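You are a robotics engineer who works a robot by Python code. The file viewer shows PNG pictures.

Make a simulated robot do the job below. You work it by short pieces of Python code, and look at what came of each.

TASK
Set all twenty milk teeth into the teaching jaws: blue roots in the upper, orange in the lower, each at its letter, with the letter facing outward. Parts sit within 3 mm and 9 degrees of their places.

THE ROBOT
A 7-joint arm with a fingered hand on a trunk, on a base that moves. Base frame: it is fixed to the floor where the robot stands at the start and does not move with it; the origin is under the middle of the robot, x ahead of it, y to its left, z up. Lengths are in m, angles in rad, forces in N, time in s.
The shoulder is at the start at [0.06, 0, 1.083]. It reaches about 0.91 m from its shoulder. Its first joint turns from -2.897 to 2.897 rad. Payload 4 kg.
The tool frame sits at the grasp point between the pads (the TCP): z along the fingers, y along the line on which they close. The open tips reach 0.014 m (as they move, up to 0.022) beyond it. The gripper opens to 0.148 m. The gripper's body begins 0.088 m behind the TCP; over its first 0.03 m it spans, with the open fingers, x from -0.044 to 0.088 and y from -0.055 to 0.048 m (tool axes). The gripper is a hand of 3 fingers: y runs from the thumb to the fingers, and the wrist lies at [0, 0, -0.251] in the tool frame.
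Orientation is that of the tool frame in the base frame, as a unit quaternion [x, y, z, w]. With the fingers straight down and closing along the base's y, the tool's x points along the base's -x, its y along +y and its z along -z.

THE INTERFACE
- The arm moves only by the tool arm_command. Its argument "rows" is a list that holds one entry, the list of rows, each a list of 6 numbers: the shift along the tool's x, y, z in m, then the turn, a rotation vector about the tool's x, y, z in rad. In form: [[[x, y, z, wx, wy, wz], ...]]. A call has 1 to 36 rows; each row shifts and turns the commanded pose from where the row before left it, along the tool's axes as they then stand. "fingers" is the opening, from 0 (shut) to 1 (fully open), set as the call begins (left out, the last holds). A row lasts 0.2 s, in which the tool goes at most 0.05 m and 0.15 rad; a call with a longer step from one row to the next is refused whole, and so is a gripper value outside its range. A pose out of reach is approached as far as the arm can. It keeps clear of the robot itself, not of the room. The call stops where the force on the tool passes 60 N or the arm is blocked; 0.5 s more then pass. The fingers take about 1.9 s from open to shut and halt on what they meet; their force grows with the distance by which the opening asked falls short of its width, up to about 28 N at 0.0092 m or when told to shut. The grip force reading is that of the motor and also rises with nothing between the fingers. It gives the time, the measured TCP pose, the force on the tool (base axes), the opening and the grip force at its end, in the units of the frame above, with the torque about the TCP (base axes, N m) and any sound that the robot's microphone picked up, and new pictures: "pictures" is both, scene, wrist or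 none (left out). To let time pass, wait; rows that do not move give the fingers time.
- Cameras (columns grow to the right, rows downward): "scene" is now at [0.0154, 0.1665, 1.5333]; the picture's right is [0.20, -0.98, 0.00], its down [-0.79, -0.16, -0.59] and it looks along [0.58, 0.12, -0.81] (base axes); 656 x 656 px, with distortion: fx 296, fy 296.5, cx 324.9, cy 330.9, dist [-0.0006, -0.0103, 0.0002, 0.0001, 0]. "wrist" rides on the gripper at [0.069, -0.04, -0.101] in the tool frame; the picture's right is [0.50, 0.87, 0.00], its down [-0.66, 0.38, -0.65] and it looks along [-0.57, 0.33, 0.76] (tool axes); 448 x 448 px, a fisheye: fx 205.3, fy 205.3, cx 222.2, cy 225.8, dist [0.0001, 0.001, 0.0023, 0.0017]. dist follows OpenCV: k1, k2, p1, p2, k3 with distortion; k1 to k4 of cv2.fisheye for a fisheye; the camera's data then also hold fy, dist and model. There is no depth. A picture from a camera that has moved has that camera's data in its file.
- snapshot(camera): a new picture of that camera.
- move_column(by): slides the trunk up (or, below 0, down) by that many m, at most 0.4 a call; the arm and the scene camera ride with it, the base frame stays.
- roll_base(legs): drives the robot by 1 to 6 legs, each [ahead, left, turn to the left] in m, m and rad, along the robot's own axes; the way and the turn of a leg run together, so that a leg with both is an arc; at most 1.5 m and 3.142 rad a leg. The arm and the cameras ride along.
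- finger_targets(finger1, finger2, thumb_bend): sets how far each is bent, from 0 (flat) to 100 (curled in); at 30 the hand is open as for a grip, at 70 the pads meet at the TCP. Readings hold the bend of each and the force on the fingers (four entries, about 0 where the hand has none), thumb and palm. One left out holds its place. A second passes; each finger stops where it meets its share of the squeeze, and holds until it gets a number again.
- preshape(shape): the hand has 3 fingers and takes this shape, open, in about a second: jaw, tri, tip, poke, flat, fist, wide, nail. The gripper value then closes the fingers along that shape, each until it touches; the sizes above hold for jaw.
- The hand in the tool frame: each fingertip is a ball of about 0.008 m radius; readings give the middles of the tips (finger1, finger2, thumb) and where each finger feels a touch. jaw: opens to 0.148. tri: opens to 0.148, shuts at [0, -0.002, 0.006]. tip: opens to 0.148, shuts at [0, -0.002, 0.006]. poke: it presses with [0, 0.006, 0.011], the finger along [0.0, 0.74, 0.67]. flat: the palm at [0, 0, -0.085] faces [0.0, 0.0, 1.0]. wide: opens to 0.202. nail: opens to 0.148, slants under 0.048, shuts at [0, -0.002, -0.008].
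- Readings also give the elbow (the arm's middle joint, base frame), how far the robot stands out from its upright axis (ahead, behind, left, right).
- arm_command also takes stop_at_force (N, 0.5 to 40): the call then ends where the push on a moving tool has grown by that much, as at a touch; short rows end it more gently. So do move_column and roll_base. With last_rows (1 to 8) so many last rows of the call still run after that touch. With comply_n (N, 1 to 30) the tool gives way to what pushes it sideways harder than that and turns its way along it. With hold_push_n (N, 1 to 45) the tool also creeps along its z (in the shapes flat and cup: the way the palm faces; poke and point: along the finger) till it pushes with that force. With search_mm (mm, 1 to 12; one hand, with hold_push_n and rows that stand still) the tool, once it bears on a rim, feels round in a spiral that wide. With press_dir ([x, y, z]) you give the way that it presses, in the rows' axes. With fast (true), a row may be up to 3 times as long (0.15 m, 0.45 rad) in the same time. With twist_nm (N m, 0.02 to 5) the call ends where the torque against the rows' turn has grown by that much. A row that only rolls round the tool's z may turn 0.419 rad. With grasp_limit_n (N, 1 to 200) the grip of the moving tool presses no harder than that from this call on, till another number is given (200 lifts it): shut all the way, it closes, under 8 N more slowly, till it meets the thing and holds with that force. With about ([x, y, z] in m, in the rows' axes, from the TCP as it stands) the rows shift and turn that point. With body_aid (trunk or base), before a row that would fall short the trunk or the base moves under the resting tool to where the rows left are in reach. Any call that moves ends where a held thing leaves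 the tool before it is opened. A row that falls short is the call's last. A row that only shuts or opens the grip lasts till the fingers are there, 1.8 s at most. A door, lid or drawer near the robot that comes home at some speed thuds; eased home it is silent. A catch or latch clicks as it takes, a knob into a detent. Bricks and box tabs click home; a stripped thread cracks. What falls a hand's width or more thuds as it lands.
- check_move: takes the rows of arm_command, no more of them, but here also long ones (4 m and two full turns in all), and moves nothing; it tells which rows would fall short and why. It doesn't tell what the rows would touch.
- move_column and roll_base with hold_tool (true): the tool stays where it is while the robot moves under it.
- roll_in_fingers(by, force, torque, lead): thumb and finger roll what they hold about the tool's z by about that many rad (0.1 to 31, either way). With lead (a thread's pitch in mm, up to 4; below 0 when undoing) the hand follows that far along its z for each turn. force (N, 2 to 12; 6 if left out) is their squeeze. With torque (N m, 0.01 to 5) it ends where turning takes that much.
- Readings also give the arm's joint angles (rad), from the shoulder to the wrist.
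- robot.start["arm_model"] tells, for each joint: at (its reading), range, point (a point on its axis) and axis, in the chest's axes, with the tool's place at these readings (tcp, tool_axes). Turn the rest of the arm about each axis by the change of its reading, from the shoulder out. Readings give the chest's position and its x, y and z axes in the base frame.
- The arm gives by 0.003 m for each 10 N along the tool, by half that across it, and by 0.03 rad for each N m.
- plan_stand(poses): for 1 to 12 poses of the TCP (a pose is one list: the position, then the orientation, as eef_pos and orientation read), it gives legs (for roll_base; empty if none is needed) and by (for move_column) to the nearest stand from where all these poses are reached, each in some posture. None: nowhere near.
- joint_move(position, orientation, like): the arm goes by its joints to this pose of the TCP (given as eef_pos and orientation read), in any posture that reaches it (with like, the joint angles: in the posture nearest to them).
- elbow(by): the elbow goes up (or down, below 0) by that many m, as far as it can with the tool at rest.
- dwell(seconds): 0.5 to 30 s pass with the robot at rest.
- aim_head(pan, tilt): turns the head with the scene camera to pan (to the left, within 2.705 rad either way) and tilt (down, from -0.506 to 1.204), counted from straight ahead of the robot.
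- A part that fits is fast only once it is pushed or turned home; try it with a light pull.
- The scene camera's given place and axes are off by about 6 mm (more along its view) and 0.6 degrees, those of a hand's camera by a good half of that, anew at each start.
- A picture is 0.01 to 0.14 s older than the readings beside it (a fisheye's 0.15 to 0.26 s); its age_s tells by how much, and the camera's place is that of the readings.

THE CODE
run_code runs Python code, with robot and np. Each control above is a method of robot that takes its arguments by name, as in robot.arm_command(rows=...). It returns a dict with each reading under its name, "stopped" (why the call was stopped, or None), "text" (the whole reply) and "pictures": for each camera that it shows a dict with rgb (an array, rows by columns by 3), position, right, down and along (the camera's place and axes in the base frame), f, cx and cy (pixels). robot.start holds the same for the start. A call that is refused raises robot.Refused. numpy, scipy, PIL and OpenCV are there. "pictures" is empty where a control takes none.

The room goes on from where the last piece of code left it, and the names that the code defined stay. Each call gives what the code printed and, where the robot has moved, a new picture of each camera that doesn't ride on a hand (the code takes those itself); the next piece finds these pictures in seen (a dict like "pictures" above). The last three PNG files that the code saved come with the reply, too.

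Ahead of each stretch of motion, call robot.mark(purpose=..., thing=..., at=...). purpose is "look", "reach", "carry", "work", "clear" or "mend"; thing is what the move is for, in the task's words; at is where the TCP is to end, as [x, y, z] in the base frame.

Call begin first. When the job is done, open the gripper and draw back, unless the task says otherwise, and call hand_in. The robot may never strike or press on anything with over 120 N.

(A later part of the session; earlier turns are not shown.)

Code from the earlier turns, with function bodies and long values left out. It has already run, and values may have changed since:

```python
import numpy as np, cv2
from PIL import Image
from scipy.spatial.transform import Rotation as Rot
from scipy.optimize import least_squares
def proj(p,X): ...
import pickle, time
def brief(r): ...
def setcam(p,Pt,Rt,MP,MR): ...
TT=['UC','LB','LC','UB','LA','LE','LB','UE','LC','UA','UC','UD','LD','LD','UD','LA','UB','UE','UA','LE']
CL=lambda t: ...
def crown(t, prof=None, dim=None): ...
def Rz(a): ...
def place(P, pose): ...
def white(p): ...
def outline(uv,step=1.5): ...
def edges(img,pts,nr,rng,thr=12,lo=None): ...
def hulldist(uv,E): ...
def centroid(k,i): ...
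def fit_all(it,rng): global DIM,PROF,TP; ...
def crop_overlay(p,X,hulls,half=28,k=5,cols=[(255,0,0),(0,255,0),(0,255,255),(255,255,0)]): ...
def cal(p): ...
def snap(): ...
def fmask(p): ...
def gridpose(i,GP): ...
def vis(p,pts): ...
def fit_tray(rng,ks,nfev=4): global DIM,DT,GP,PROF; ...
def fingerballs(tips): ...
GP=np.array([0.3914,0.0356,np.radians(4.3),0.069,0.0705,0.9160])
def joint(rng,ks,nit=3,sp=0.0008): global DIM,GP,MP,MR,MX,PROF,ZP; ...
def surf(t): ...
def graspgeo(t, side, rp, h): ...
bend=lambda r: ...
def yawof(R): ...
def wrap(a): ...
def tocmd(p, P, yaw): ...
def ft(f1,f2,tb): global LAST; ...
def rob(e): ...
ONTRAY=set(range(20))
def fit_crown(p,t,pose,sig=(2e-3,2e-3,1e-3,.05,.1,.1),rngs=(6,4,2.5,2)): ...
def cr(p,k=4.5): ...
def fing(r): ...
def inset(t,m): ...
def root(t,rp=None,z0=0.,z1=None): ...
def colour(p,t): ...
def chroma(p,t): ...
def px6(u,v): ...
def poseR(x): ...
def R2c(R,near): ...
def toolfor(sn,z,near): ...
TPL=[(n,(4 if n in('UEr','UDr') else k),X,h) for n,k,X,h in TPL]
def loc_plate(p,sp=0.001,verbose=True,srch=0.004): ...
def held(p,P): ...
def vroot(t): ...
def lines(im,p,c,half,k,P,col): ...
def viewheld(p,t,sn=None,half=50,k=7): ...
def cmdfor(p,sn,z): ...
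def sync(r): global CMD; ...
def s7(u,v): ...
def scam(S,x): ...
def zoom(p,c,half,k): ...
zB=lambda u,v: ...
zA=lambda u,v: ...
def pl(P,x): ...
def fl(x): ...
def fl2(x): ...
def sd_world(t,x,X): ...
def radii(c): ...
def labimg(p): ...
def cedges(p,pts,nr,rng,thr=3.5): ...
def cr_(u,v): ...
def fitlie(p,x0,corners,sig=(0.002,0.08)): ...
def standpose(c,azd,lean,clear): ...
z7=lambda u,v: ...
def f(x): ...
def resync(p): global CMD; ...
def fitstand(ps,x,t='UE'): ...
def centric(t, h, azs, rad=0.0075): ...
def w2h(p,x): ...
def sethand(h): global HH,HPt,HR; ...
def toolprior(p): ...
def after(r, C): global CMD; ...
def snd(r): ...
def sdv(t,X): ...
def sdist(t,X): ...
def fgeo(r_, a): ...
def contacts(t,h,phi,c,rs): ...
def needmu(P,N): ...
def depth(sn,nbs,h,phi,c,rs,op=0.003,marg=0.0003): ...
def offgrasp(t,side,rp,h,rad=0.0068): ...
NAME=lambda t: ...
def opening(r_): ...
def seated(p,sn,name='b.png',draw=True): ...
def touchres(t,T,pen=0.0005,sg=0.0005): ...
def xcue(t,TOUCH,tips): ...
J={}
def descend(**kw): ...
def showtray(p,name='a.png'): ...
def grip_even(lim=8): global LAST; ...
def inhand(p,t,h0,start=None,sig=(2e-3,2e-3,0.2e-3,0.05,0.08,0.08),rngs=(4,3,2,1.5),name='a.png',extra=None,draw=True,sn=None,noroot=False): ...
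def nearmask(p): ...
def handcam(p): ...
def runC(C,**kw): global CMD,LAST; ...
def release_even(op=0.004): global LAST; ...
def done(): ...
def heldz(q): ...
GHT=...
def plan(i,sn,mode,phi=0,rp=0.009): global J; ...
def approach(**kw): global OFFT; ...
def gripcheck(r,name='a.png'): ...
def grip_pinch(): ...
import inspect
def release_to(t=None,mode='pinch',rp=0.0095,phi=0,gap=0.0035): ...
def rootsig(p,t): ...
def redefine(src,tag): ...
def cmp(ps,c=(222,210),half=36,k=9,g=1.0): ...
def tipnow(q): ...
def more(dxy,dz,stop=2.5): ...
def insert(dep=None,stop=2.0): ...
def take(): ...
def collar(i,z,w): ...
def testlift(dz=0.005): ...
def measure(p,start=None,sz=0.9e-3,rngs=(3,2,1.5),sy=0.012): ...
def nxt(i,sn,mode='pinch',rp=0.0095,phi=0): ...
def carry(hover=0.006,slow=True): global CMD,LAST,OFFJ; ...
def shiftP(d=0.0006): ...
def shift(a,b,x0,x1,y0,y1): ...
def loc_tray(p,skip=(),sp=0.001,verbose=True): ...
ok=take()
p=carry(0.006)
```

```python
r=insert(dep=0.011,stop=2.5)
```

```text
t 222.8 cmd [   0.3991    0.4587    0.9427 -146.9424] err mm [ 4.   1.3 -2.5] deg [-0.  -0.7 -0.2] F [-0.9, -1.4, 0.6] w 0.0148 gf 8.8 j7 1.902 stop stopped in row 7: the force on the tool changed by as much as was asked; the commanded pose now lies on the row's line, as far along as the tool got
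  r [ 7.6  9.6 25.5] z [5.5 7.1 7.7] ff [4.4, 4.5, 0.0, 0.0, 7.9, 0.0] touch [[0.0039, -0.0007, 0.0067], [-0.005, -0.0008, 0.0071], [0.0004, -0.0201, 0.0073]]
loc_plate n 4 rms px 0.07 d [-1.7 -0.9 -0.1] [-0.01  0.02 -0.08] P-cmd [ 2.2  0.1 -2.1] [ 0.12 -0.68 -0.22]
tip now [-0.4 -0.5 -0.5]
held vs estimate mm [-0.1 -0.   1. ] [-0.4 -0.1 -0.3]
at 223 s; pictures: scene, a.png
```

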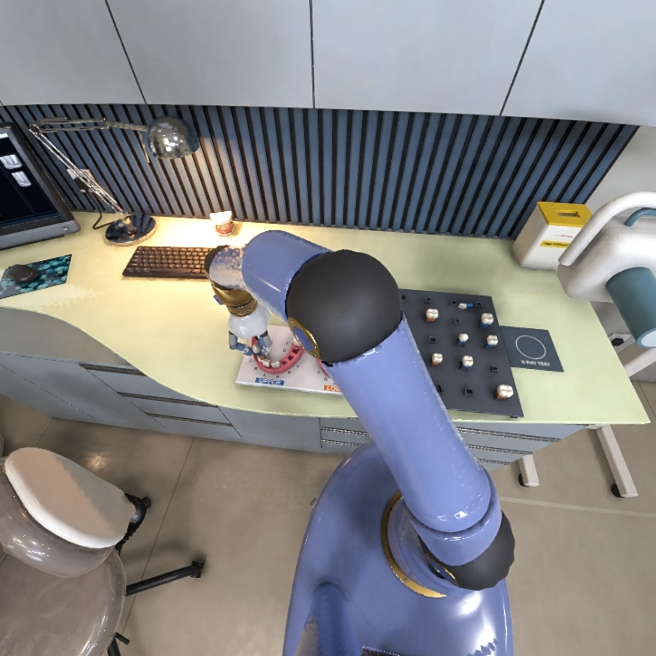

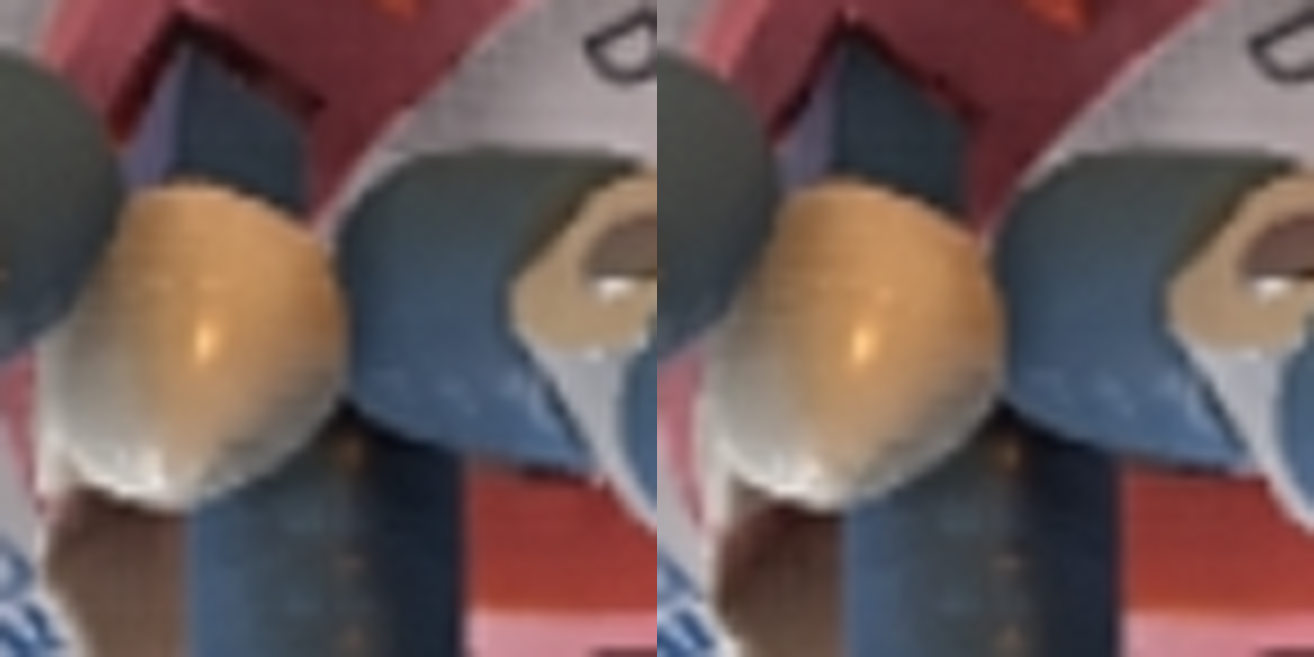

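```python
r=more((-0.0004,-0.0005),0.010,stop=3);heldz(J['in'])
```

```text
t 224.9 cmd [   0.3987    0.4582    0.9325 -146.9424] err mm [ 3.8  0.7 -2.1] deg [-0.1 -0.2 -0.3] F [1.5, 2.2, 1.0] w 0.0149 gf 8.4 j7 1.897 stop None
  r [ 7.6  9.3 25.5] z [5.5 7.1 7.7] ff [4.8, 3.9, 0.0, 0.0, 8.6, 0.0] touch [[0.0047, -0.0017, 0.0072], [-0.0056, -0.0009, 0.007], [0.0, -0.019, 0.0066]]
loc_plate n 3 rms px 0.06 d [-1.1 -0.3 -0.1] [-0.    0.01 -0.02] P-cmd [ 2.7  0.6 -2.3] [ 0.09 -0.24 -0.23]
tip now [ -0.6  -0.4 -10.9]
held vs estimate mm [-0.2  0.2  1.1] [-0.6 -0.5 -0.8]
at 225 s; pictures: scene, a.png
```

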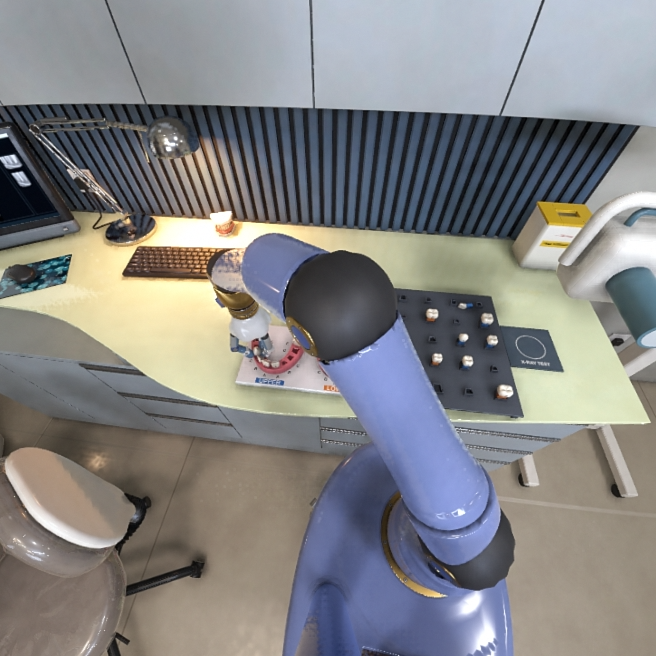

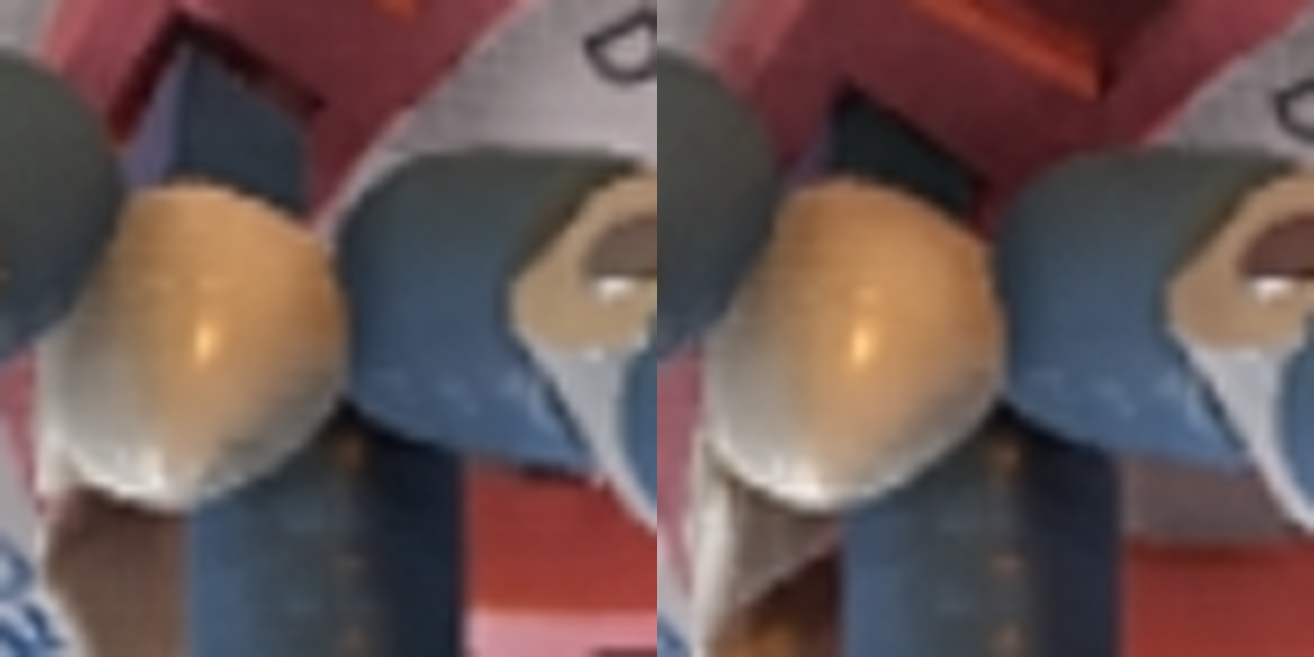

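```python
for t,sn,nb in (('LD','LDl',['LCl']),('LE','LEl',['LDl']),('UD','UDl',['UCl']),('UE','UEl',['UDl']),('UD','UDr',['UCr','UEr'])):
    for mode,phi,rp in (('pinch',0,0.0095),('pinch',0,0.0115),('pinch',0,0.0135),('even',30,0)):
        row=[]
        for h in np.arange(0.003,0.0101,0.001):
            if mode=='even': c,rc=centric(t,h,phi+np.array([0,120,240]),0.006);rs=[rc]*3
            else: c,rs=offgrasp(t,1,rp,h,0.006)
            row.append('%2.0f/%4.1f'%(needmu(*contacts(t,h,phi,c,rs)),depth(sn,nb,h,phi,c,rs)*1e3))
        print(t,mode,phi,rp,' '.join(row),round(rs[0]*1e3))
```

```text
LD pinch 0 0.0095 10/13.0  6/14.0  4/15.0  2/16.0  3/17.0  2/18.0  5/18.0  4/18.0 26
LD pinch 0 0.0115 10/ 7.5  7/ 9.0  2/10.0  2/11.0  1/12.0  2/13.5  4/14.0  4/14.5 24
LD pinch 0 0.0135 12/ 3.5  7/ 4.5  2/ 5.5  2/ 6.5  1/ 7.5  2/ 8.5  4/ 9.5  4/10.5 22
LD even 30 0 12/13.0  6/14.0  2/15.0  1/16.0  1/17.0  3/18.0  4/18.0  4/18.0 17
LE pinch 0 0.0095 12/13.0  9/14.0  7/15.0  7/16.0  6/17.0  6/18.0  6/18.0  7/18.0 32
LE pinch 0 0.0115 12/13.0  8/14.0  5/15.0  6/16.0  5/17.0  4/18.0  4/18.0  8/18.0 30
LE pinch 0 0.0135 12/13.0  8/14.0  4/15.0  2/16.0  1/17.0  1/18.0  3/18.0  5/18.0 29
LE even 30 0 15/13.0 10/14.0  4/15.0  1/16.0  2/17.0  1/18.0  3/18.0  5/18.0 20
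UD pinch 0 0.0095 11/13.0  7/14.0  3/15.0  2/16.0  1/17.0  1/18.0  5/18.0  5/18.0 30
UD pinch 0 0.0115 11/13.0  7/14.0  3/15.0  1/16.0  1/17.0  2/18.0  5/18.0  5/18.0 28
UD pinch 0 0.0135 12/ 4.5  7/ 6.0  3/ 7.5  1/ 8.5  1/ 9.5  1/10.5  5/11.0  5/12.0 25
UD even 30 0 12/10.5  7/12.0  3/13.0  2/14.0  2/15.0  2/16.0  4/17.0  5/18.0 18
UE pinch 0 0.0095 12/13.0  8/14.0  4/15.0  2/16.0  3/17.0  1/18.0  3/18.0  6/18.0 35
UE pinch 0 0.0115 12/13.0  8/14.0  4/15.0  2/16.0  3/17.0  2/18.0  5/18.0  5/18.0 34
UE pinch 0 0.0135 14/13.0  9/14.0  4/15.0  2/16.0  3/17.0  2/18.0  5/18.0  5/18.0 32
UE even 30 0 14/13.0  8/14.0  4/15.0  1/16.0  2/17.0  2/18.0  3/18.0  6/18.0 21
UD pinch 0 0.0095 11/ 1.0  7/ 2.0  3/ 3.0  2/ 4.0  1/ 5.0  1/ 6.5  5/ 7.0  5/ 8.0 30
UD pinch 0 0.0115 11/-1.0  7/ 0.0  3/ 1.0  1/ 2.0  1/ 3.0  2/ 4.0  5/ 5.0  5/ 6.0 28
UD pinch 0 0.0135 12/-2.5  7/-1.5  3/-0.5  1/ 0.5  1/ 1.5  1/ 2.5  5/ 3.5  5/ 4.5 25
UD even 30 0 12/-11.0  7/-10.0  3/-9.0  2/-8.0  2/-7.0  2/-6.0  4/-5.0  5/-4.0 18
at 225 s; pictures: none, as the robot has not moved
```

```python
GHT.update({'LD':0.0075,'LE':0.008,'UD':0.0075,'UE':0.008})
nxt(12,'LDl',rp=0.0105)
```

```text
next [31.5 14.  14. ] min [30.7 12.5 12.5]
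t 226.1 r [14.6 14.2 32.1] z [5.9 6.3 6.2] ff [0.0, 0.0, 0.0, 0.1, 0.0, 0.0] gf 0.1 F [0.0, -0.2, 0.1] None
seat UCl d mm [0.2 0.3 0. ] deg [-0.3 -0.7 -0. ] n 86
LDl from 12 pinch c [-10.8   0. ] rs [28.  10.5 10.5] psi -85.8 neighbours ['LCl'] depth 17.5
t 228.9 cmd [  0.4627   0.112    0.9646 -85.8236] err mm [ 2.6  0.9 -1.7] deg [ 0.1 -0.2 -0.4] F [0.0, 0.9, 0.4] w 0.0264 gf 0.1 j7 0.042 stop None
loc_tray n 5 rms px 0.3 d [-0.6 -0.3  0.1] [-0.04 -0.03  0.05] edge 0.06 P-cmd [ 1.3 -0.2 -0.9] -0.44
at 229 s; pictures: scene, c.png, b.png
```

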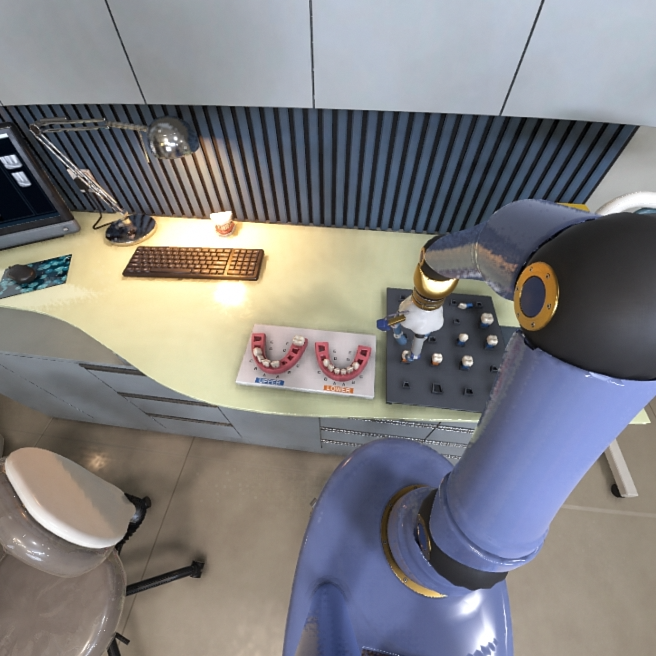

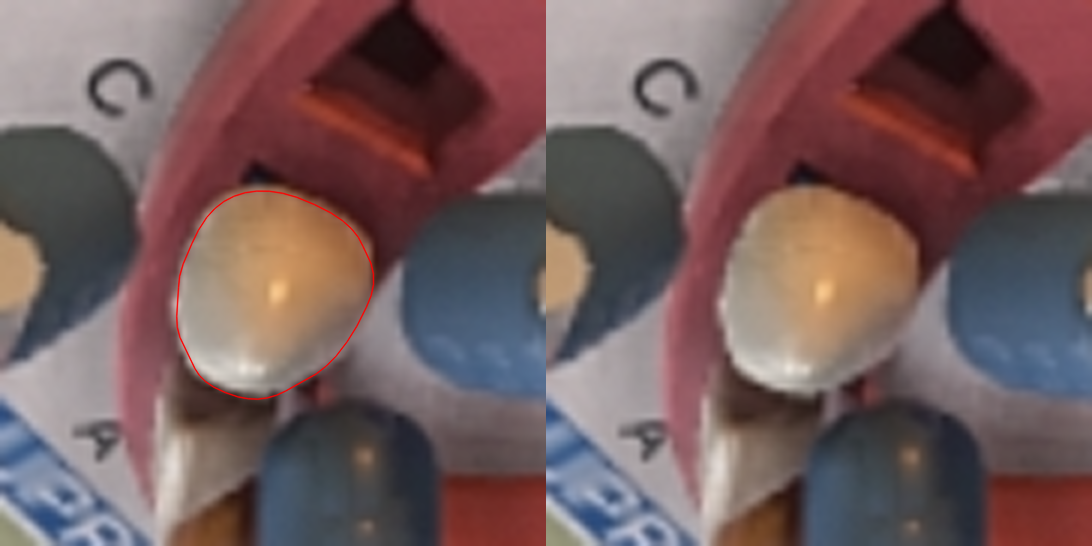

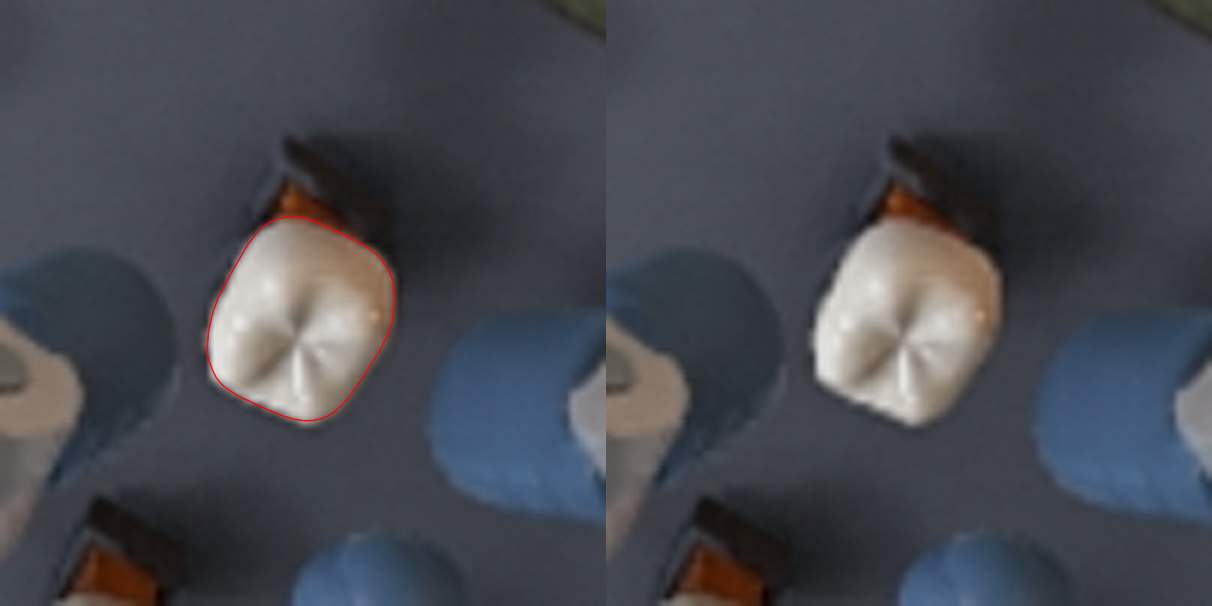

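```python
shiftP(0.0003)
ok=take();print(J['touch'])
if ok: testlift(0.007)
```

```text
t 230.1 cmd [  0.4624   0.1109   0.9344 -85.3858] err mm [ 0.9 -0.7 -1.4] deg [ 0.  -0.4 -0.5] F [0.8, -0.4, 0.0] w 0.0264 gf 0.1 j7 0.021 stop None
  r [14.6 15.5 32.1] z [5.9 6.1 6.2] ff [0.0, 0.0, 0.0, 0.0, 0.0, 0.0] touch None
loc_tray n 5 rms px 0.32 d [-0.1 -0.3  0.6] [-0.06 -0.02 -0.03] edge 0.07 P-cmd [ 1.3  0.2 -0.2] -0.42
tooth in hand frame [  0.2 -10.6 -14.3] (picture only [  0.4 -10.6 -14.6] ) planned [  0.  -10.8 -14. ]
t 231.4 r [10.8 11.9 23.1] z [7.1 8.  6.6] ff [4.1, 3.0, 0.1, 0.1, 6.6, 0.1] gf 6.4 F [-0.7, -1.0, 2.9] None
  normal slopes deg [  3. -13.   3.]
inhand d [-0.2  0.8 -0.7] yaw,tilts [ 0.4 -2.9  0.2] tip d [-0.2 -0.2 -0.6] n 68 0 rms 0.49 None cue [-0.5 -0.5]
grip ok True
[[[0.005, 0.0012, 0.0074], [-0.0075, 0.0011, 0.0067], [0.0001, -0.0175, 0.0069]]]
t 232.7 cmd [  0.4624   0.1109   0.9414 -85.3858] err mm [ 1.7  0.8 -0.8] deg [ 0.  -0.4 -0.5] F [-0.6, -0.1, -0.4] w 0.0157 gf 6.5 j7 0.023 stop None
  r [ 9.3 11.4 24.4] z [6.5 7.3 7.1] ff [3.7, 3.4, 0.1, 0.0, 6.0, 0.0] touch [[0.0063, 0.0, 0.0079], [-0.0076, -0.0002, 0.007], [-0.0003, -0.0188, 0.0066]]
inhand d [ 0.   0.3 -0.6] yaw,tilts [ 0.1 -1.1  0.7] tip d [-0.2 -0.  -0.6] n 67 0 rms 0.45 None cue [-0.6 -0.2]
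mean touch z [7.6 6.8 6.8]
at 233 s; pictures: scene, a.png, b.png
```

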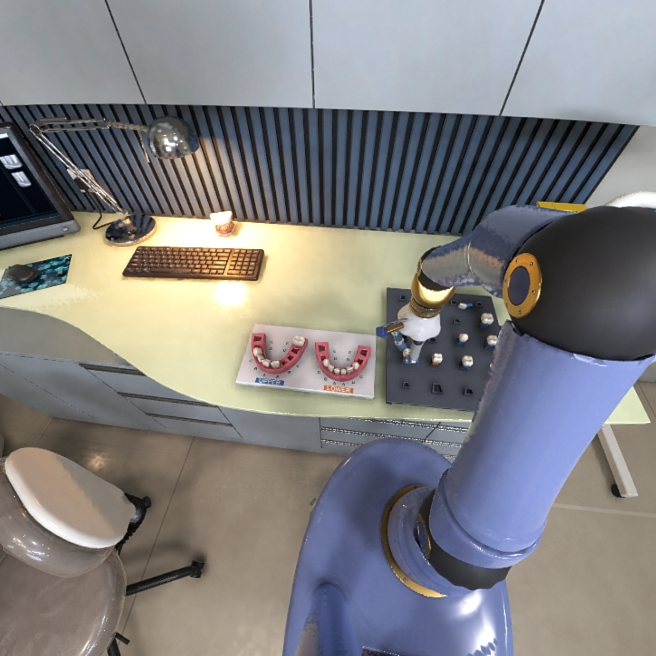

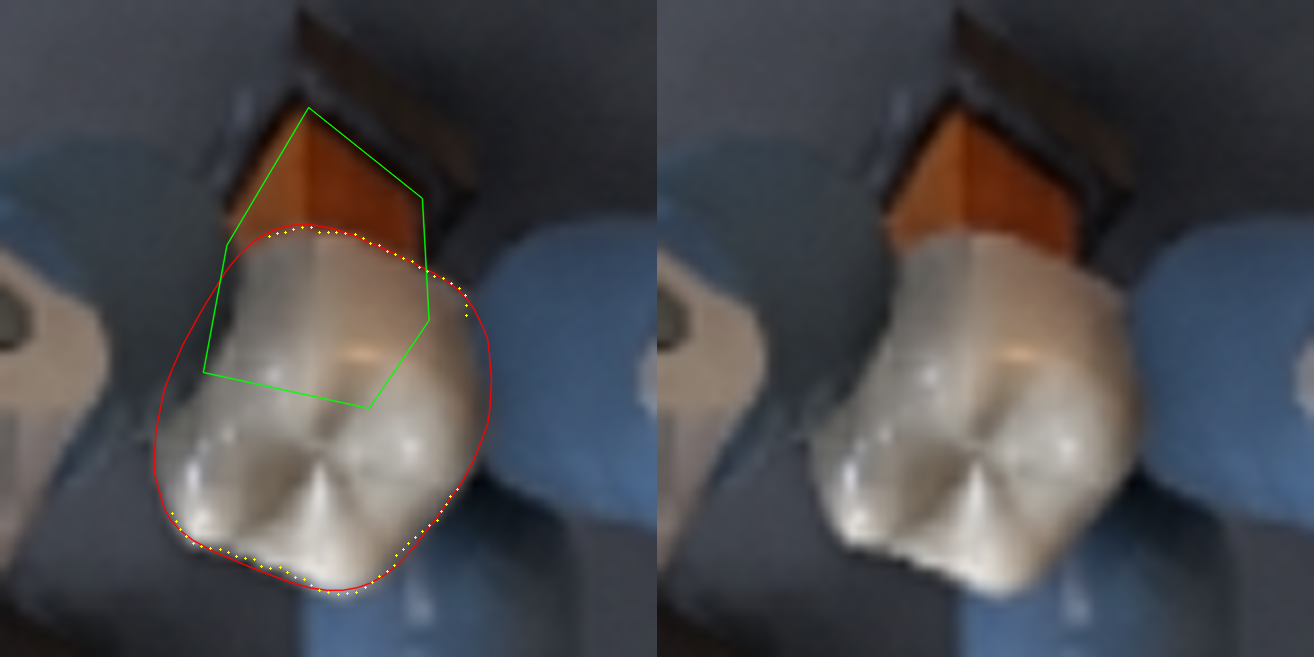

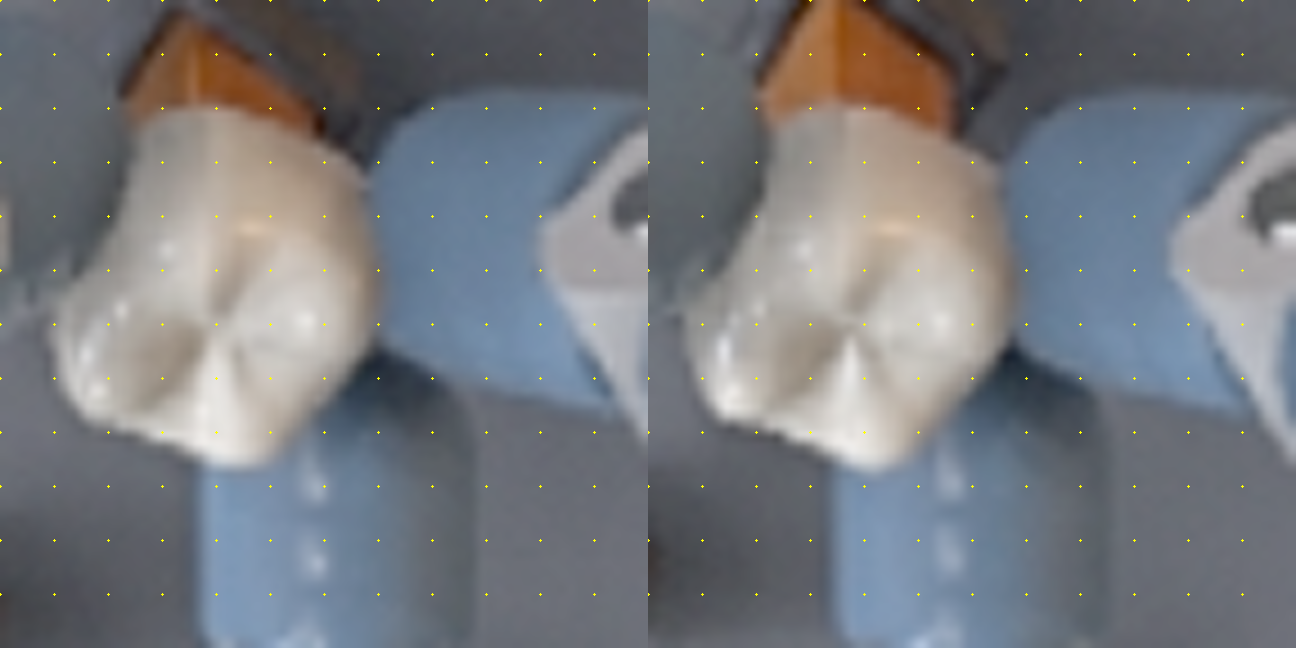

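```python
J['hp'][2]-=0.0007
p=carry(0.006)
if p is not None: cmp([J['lift'],p],c=(216,206))
```

```text
t 236.3 cmd [   0.421     0.2987    0.9501 -154.0172] err mm [ 1.9  1.4 -1.5] deg [-0.3 -0.3 -0.1] F [-0.4, -0.6, -0.3] w 0.0157 gf 6.6 j7 1.759 stop None
  r [ 9.3 10.6 24.4] z [6.5 6.1 7.1] ff [3.7, 3.3, 0.0, 0.0, 6.0, 0.0] touch [[0.0064, -0.0004, 0.007], [-0.0077, 0.0001, 0.007], [0.0004, -0.0193, 0.0062]]
loc_plate n 6 rms px 0.12 d [-1.5 -0.5  2.2] [ 0.01  0.02 -0.05] P-cmd [1.1 0.1 0.3] [-0.26 -0.22 -0.14]
inhand d [ 0.9  0.1 -0.8] yaw,tilts [-0.  -4.9 -0.9] tip d [ 1.3 -1.6 -0.7] n 64 32 rms 0.41 0.39 cue [-0.3  0. ]
tip [-2.8  0.7  6.9] crown [-1.8 -0.2 27.3]
at 236 s; pictures: scene, a.png, b.png
```

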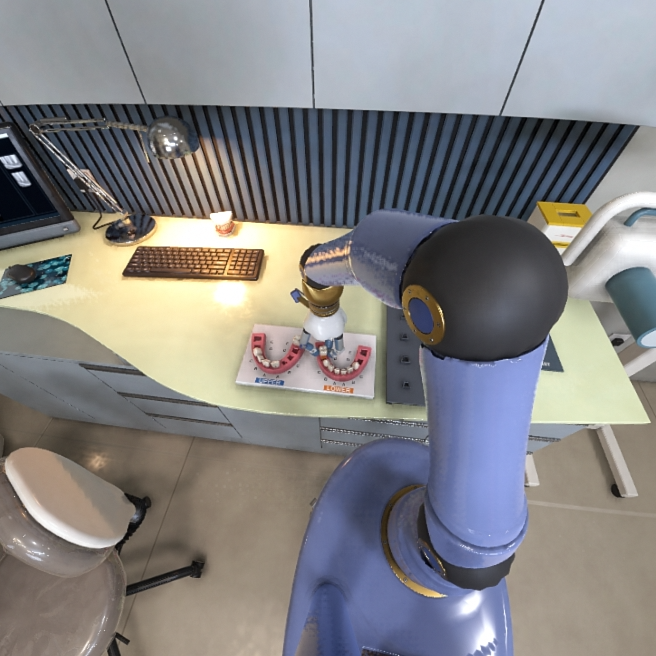

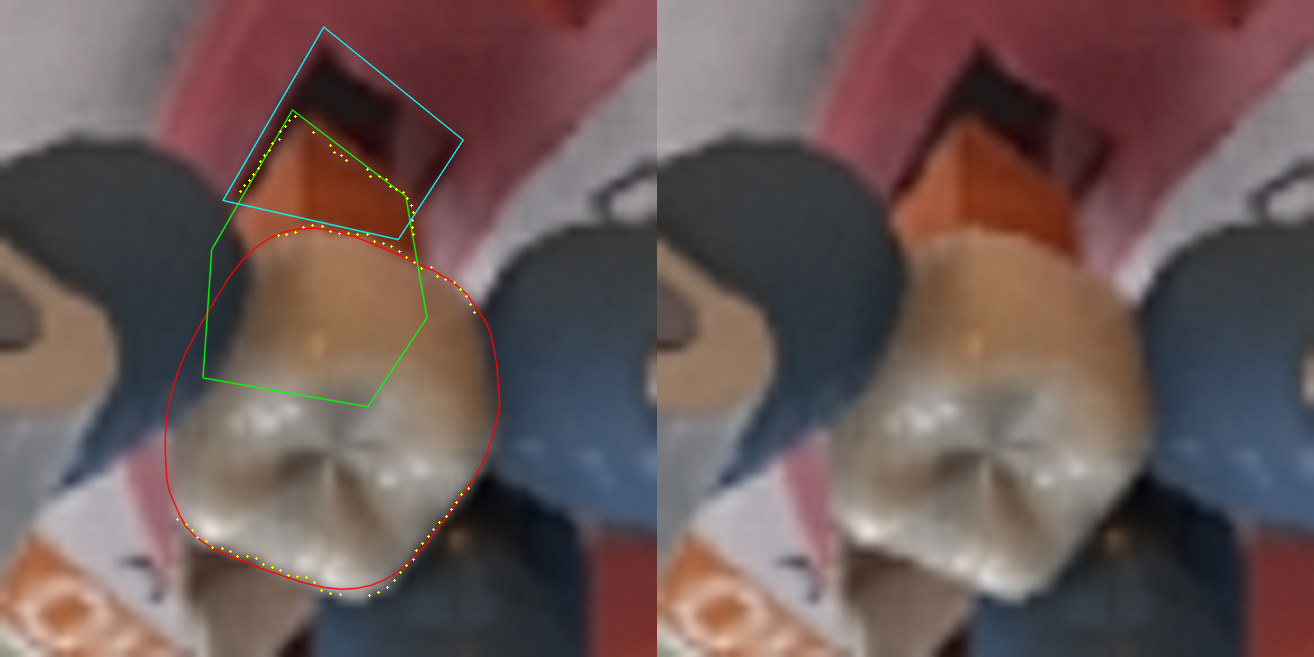

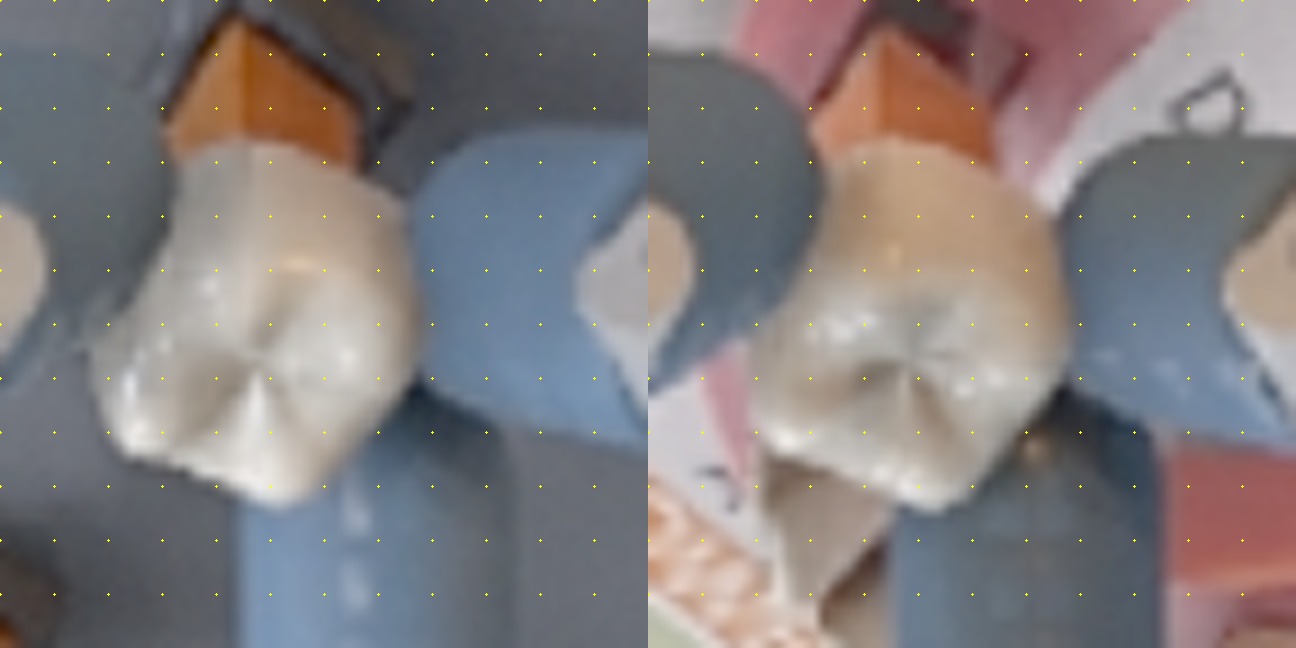

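```python
p0=J['over'];time.sleep(0.5);p=snap();print(p['age_s'],p0['age_s']);loc_plate(p,sp=0.0008)
print((p['P']-p0['P'])*1e3, np.abs(p['rgb'].astype(int)-p0['rgb']).mean())
print([(n,k) for n,k,X,h in TPL])
```

```text
0.185 0.185
loc_plate n 6 rms px 0.11 d [-1.5 -0.5  2.2] [ 0.01  0.02 -0.05] P-cmd [1.  0.1 0.3] [-0.26 -0.22 -0.14]
[-0.0012 -0.0002 -0.0021] 12.068191632121598
[('LEl', 2), ('LDl', 2), ('LEr', 2), ('LDr', 2), ('LCr', 2), ('LBr', 2), ('LAr', 2), ('LAl', 3), ('LBl', 3), ('LCl', 3), ('UCr', 3), ('UBr', 3), ('UAr', 3), ('UAl', 3), ('UEr', 4), ('UDr', 4), ('LOl', 2), ('LOr', 2), ('UPr', 3), ('UPl', 4), ('UEl', 4), ('UDl', 4), ('UCl', 4), ('UBl', 4)]
at 236 s; pictures: none, as the robot has not moved
```

```python
LAST=robot.dwell(seconds=0.5);brief(LAST);p=snap();loc_plate(p,sp=0.0008)
print((p['P']-p0['P'])*1e3);J['over']=p;OFFJ=p['P']-p['cmd'][:3];measure(p);None
```

```text
t 236.8 cmd [   0.421     0.2987    0.9501 -154.0172] err mm [ 1.8  1.2 -1.2] deg [-0.3 -0.3  0. ] F [0.6, 0.9, 0.5] w 0.0157 gf 6.3 j7 1.759 stop None
loc_plate n 6 rms px 0.07 d [-1.1 -0.6  0.1] [-0.02  0.    0.  ] P-cmd [ 1.5  0.  -1.3] [-0.2  -0.29 -0.07]
[ 0.4824 -0.037  -1.5851]
inhand d [ 0.9  0.1 -0.7] yaw,tilts [ 0.  -4.7 -1.1] tip d [ 1.3 -1.6 -0.6] n 64 33 rms 0.43 0.45 cue [-0.3  0. ]
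tip [-2.3  0.6  5.4] crown [-1.3 -0.2 25.8]
at 237 s; pictures: scene, a.png
```

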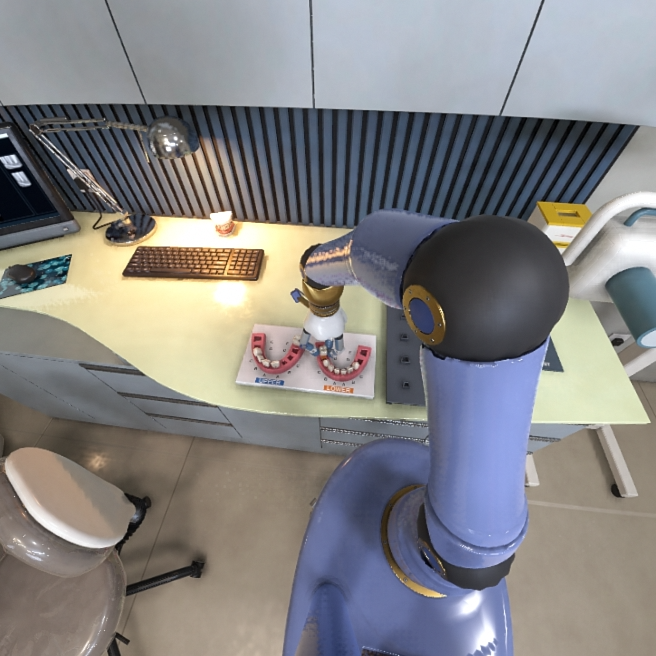

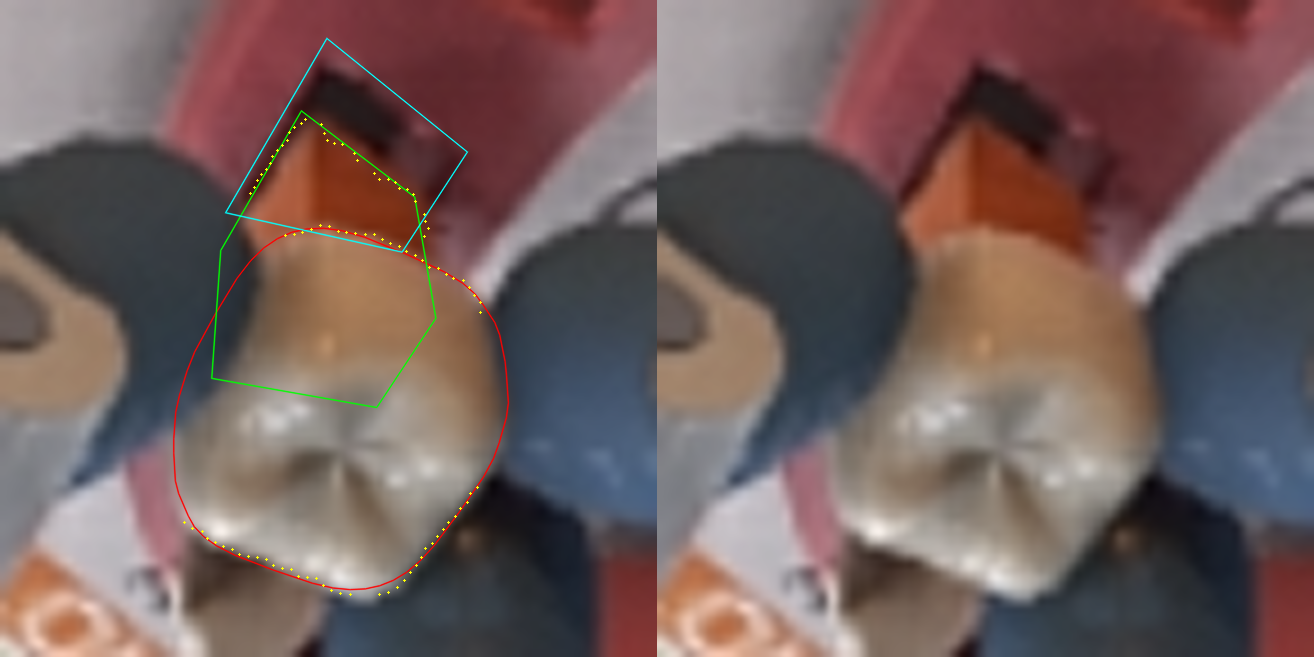

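```python
redefine(inspect.getsource(insert).replace("np.array([-0.0007,-0.0003])+0.0005*aw","0.0005*aw").replace("stop=2.0","stop=3.0").replace("r=runC(np.array(C),","r=runC(np.array(C+[C[-1]]),"),'insert3')
redefine(inspect.getsource(carry).replace("rows=torows(C)","rows=torows(C)+[[0.]*6]"),'carry3')
redefine(inspect.getsource(approach).replace("wmax=0.145,**kw","wmax=0.145,hold=1,**kw"),'approach3')
redefine(inspect.getsource(descend).replace("ease=1.,**kw","ease=1.,hold=1,**kw"),'descend3')
r=insert(dep=0.012)
```

```text
t 238.9 cmd [   0.4214    0.2991    0.9437 -153.8575] err mm [ 2.1  0.2 -1.8] deg [-0.2 -0.4 -0.3] F [-0.1, -0.7, -0.2] w 0.0157 gf 6.9 j7 1.85 stop stopped in row 8: the force on the tool changed by as much as was asked; the commanded pose now lies on the row's line, as far along as the tool got
  r [ 9.3 10.6 24.5] z [6.5 6.1 5.4] ff [3.8, 3.5, 0.0, 0.0, 6.1, 0.0] touch [[0.0054, 0.0, 0.0084], [-0.0073, -0.0001, 0.0074], [-0.0005, -0.0191, 0.0054]]
loc_plate n 6 rms px 0.09 d [-1.1 -0.1  0.4] [-0.01 -0.    0.01] P-cmd [ 1.5 -0.1 -1.1] [-0.26 -0.37 -0.23]
tip now [-0.3 -0.5 -1.5]
held vs estimate mm [-0.  -0.1  0.7] [-0.4  0.  -0. ]
at 239 s; pictures: scene, a.png
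```

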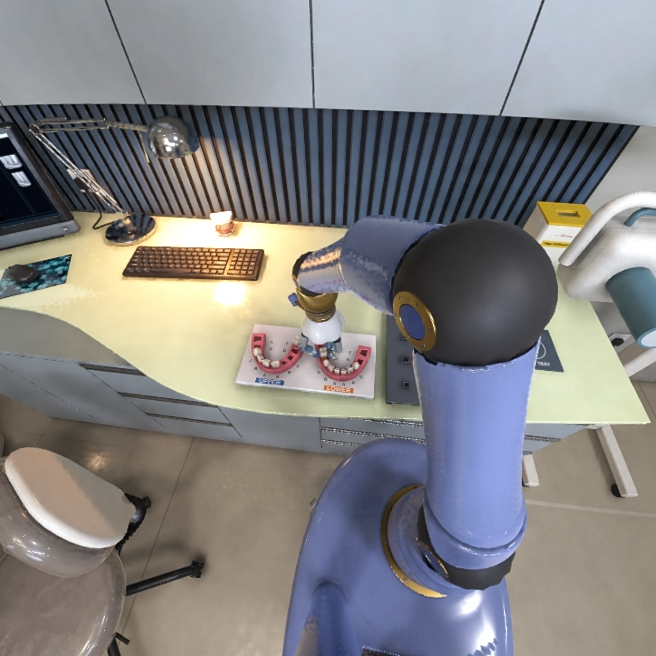

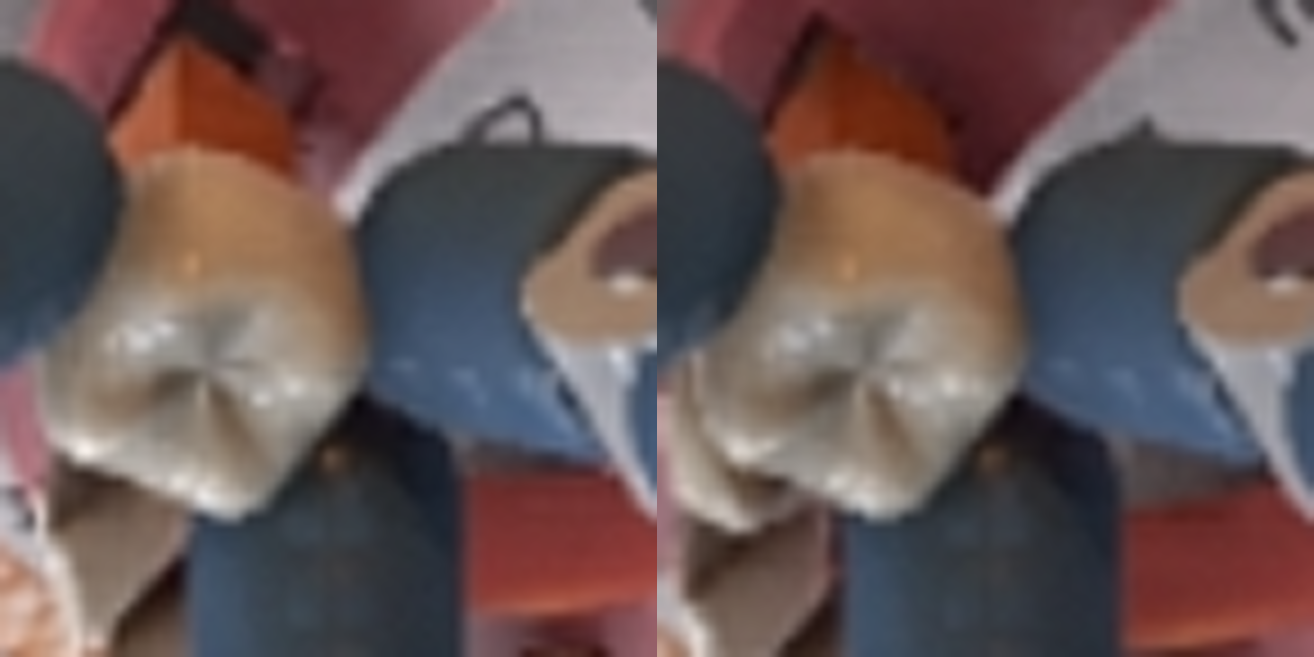

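```python
redefine(inspect.getsource(more).replace("r=runC(C,","r=runC(np.vstack([C,C[-1]]),").replace("stop=2.5","stop=3.0"),'more3')
r=more((-0.0006,0.0),0.010);heldz(J['in'])
```

```text
t 240.9 cmd [   0.4208    0.2991    0.9335 -153.8575] err mm [ 2.4  0.2 -1.4] deg [-0.1 -0.4 -0.2] F [-0.3, 0.8, 0.4] w 0.0157 gf 6.9 j7 1.85 stop None
  r [ 9.3 10.6 24.5] z [6.5 6.1 5.4] ff [3.4, 3.2, 0.0, 0.0, 6.6, 0.1] touch [[0.0053, -0.0001, 0.0078], [-0.0084, -0.0011, 0.0072], [0.0001, -0.0188, 0.0066]]
loc_plate n 6 rms px 0.1 d [-0.9  0.2  1.2] [-0.01 -0.02 -0.04] P-cmd [ 1.9  0.1 -0.8] [-0.18 -0.41 -0.25]
tip now [ -0.4  -0.3 -11.3]
held vs estimate mm [-0.1 -0.   0.6] [ 0.  -0.2 -0.3]
at 241 s; pictures: scene, a.png
```

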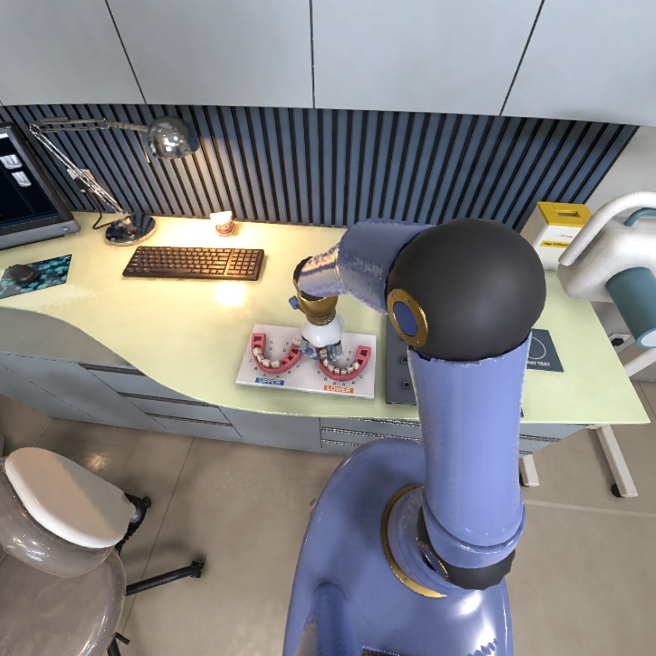

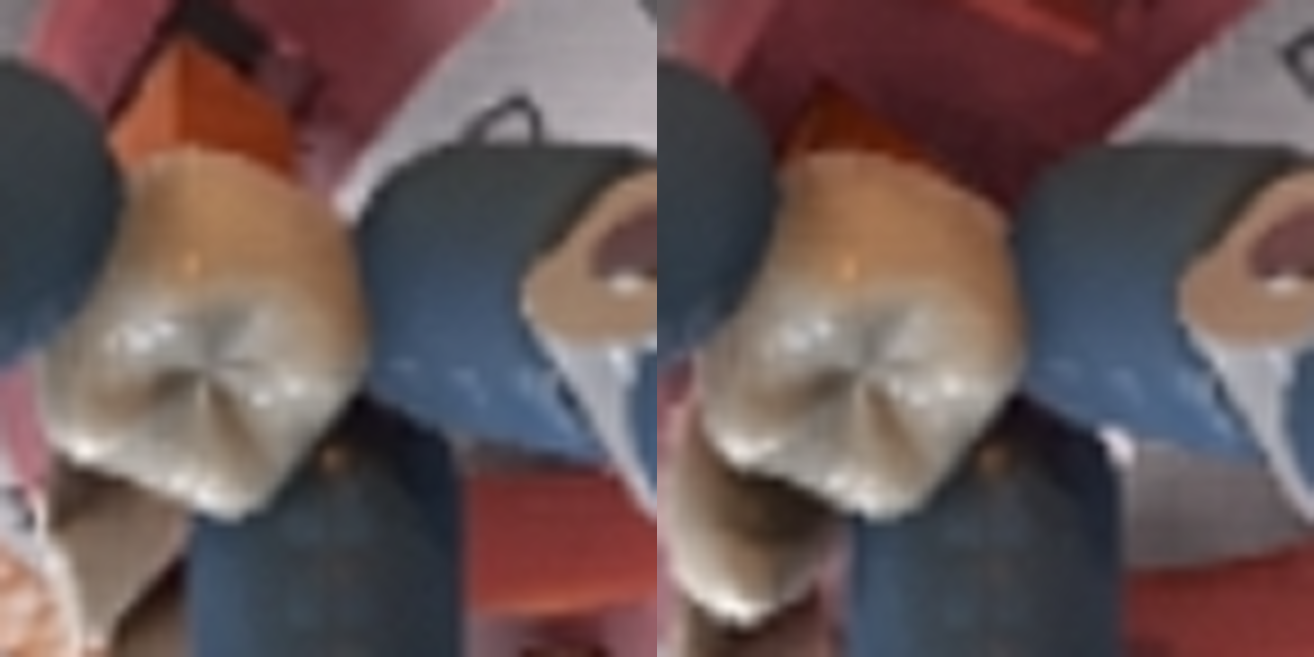

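```python
nxt(13,'LDr',rp=0.0105)
Image.open('b.png').save('d.png')
```

```text
next [31.5 14.  14. ] min [31.  13.5 13.5]
t 242.0 r [15.6 14.9 31.5] z [5.4 6.1 5.7] ff [0.0, 0.1, 0.0, 0.1, 0.0, 0.0] gf 0.1 F [0.4, 0.0, 0.8] None
seat LDl d mm [-0.3  0.1  0.3] deg [ 0.5 -0.2 -0.5] n 86
LDr from 13 pinch c [-10.8   0. ] rs [28.  10.5 10.5] psi -85.8 neighbours ['LCr'] depth 17.5
t 244.8 cmd [  0.4678   0.041    0.9636 -85.8236] err mm [ 1.6 -0.3 -0.9] deg [-0.2 -0.4 -0.2] F [-1.0, -0.1, 0.4] w 0.027 gf 0.0 j7 -0.168 stop None
loc_tray n 5 rms px 0.25 d [ 0.1 -0.5 -0.3] [ 0.06  0.07 -0.22] edge 0.06 P-cmd [ 1.5 -1.2 -1. ] -0.28
at 245 s; pictures: scene, c.png, b.png, d.png
```

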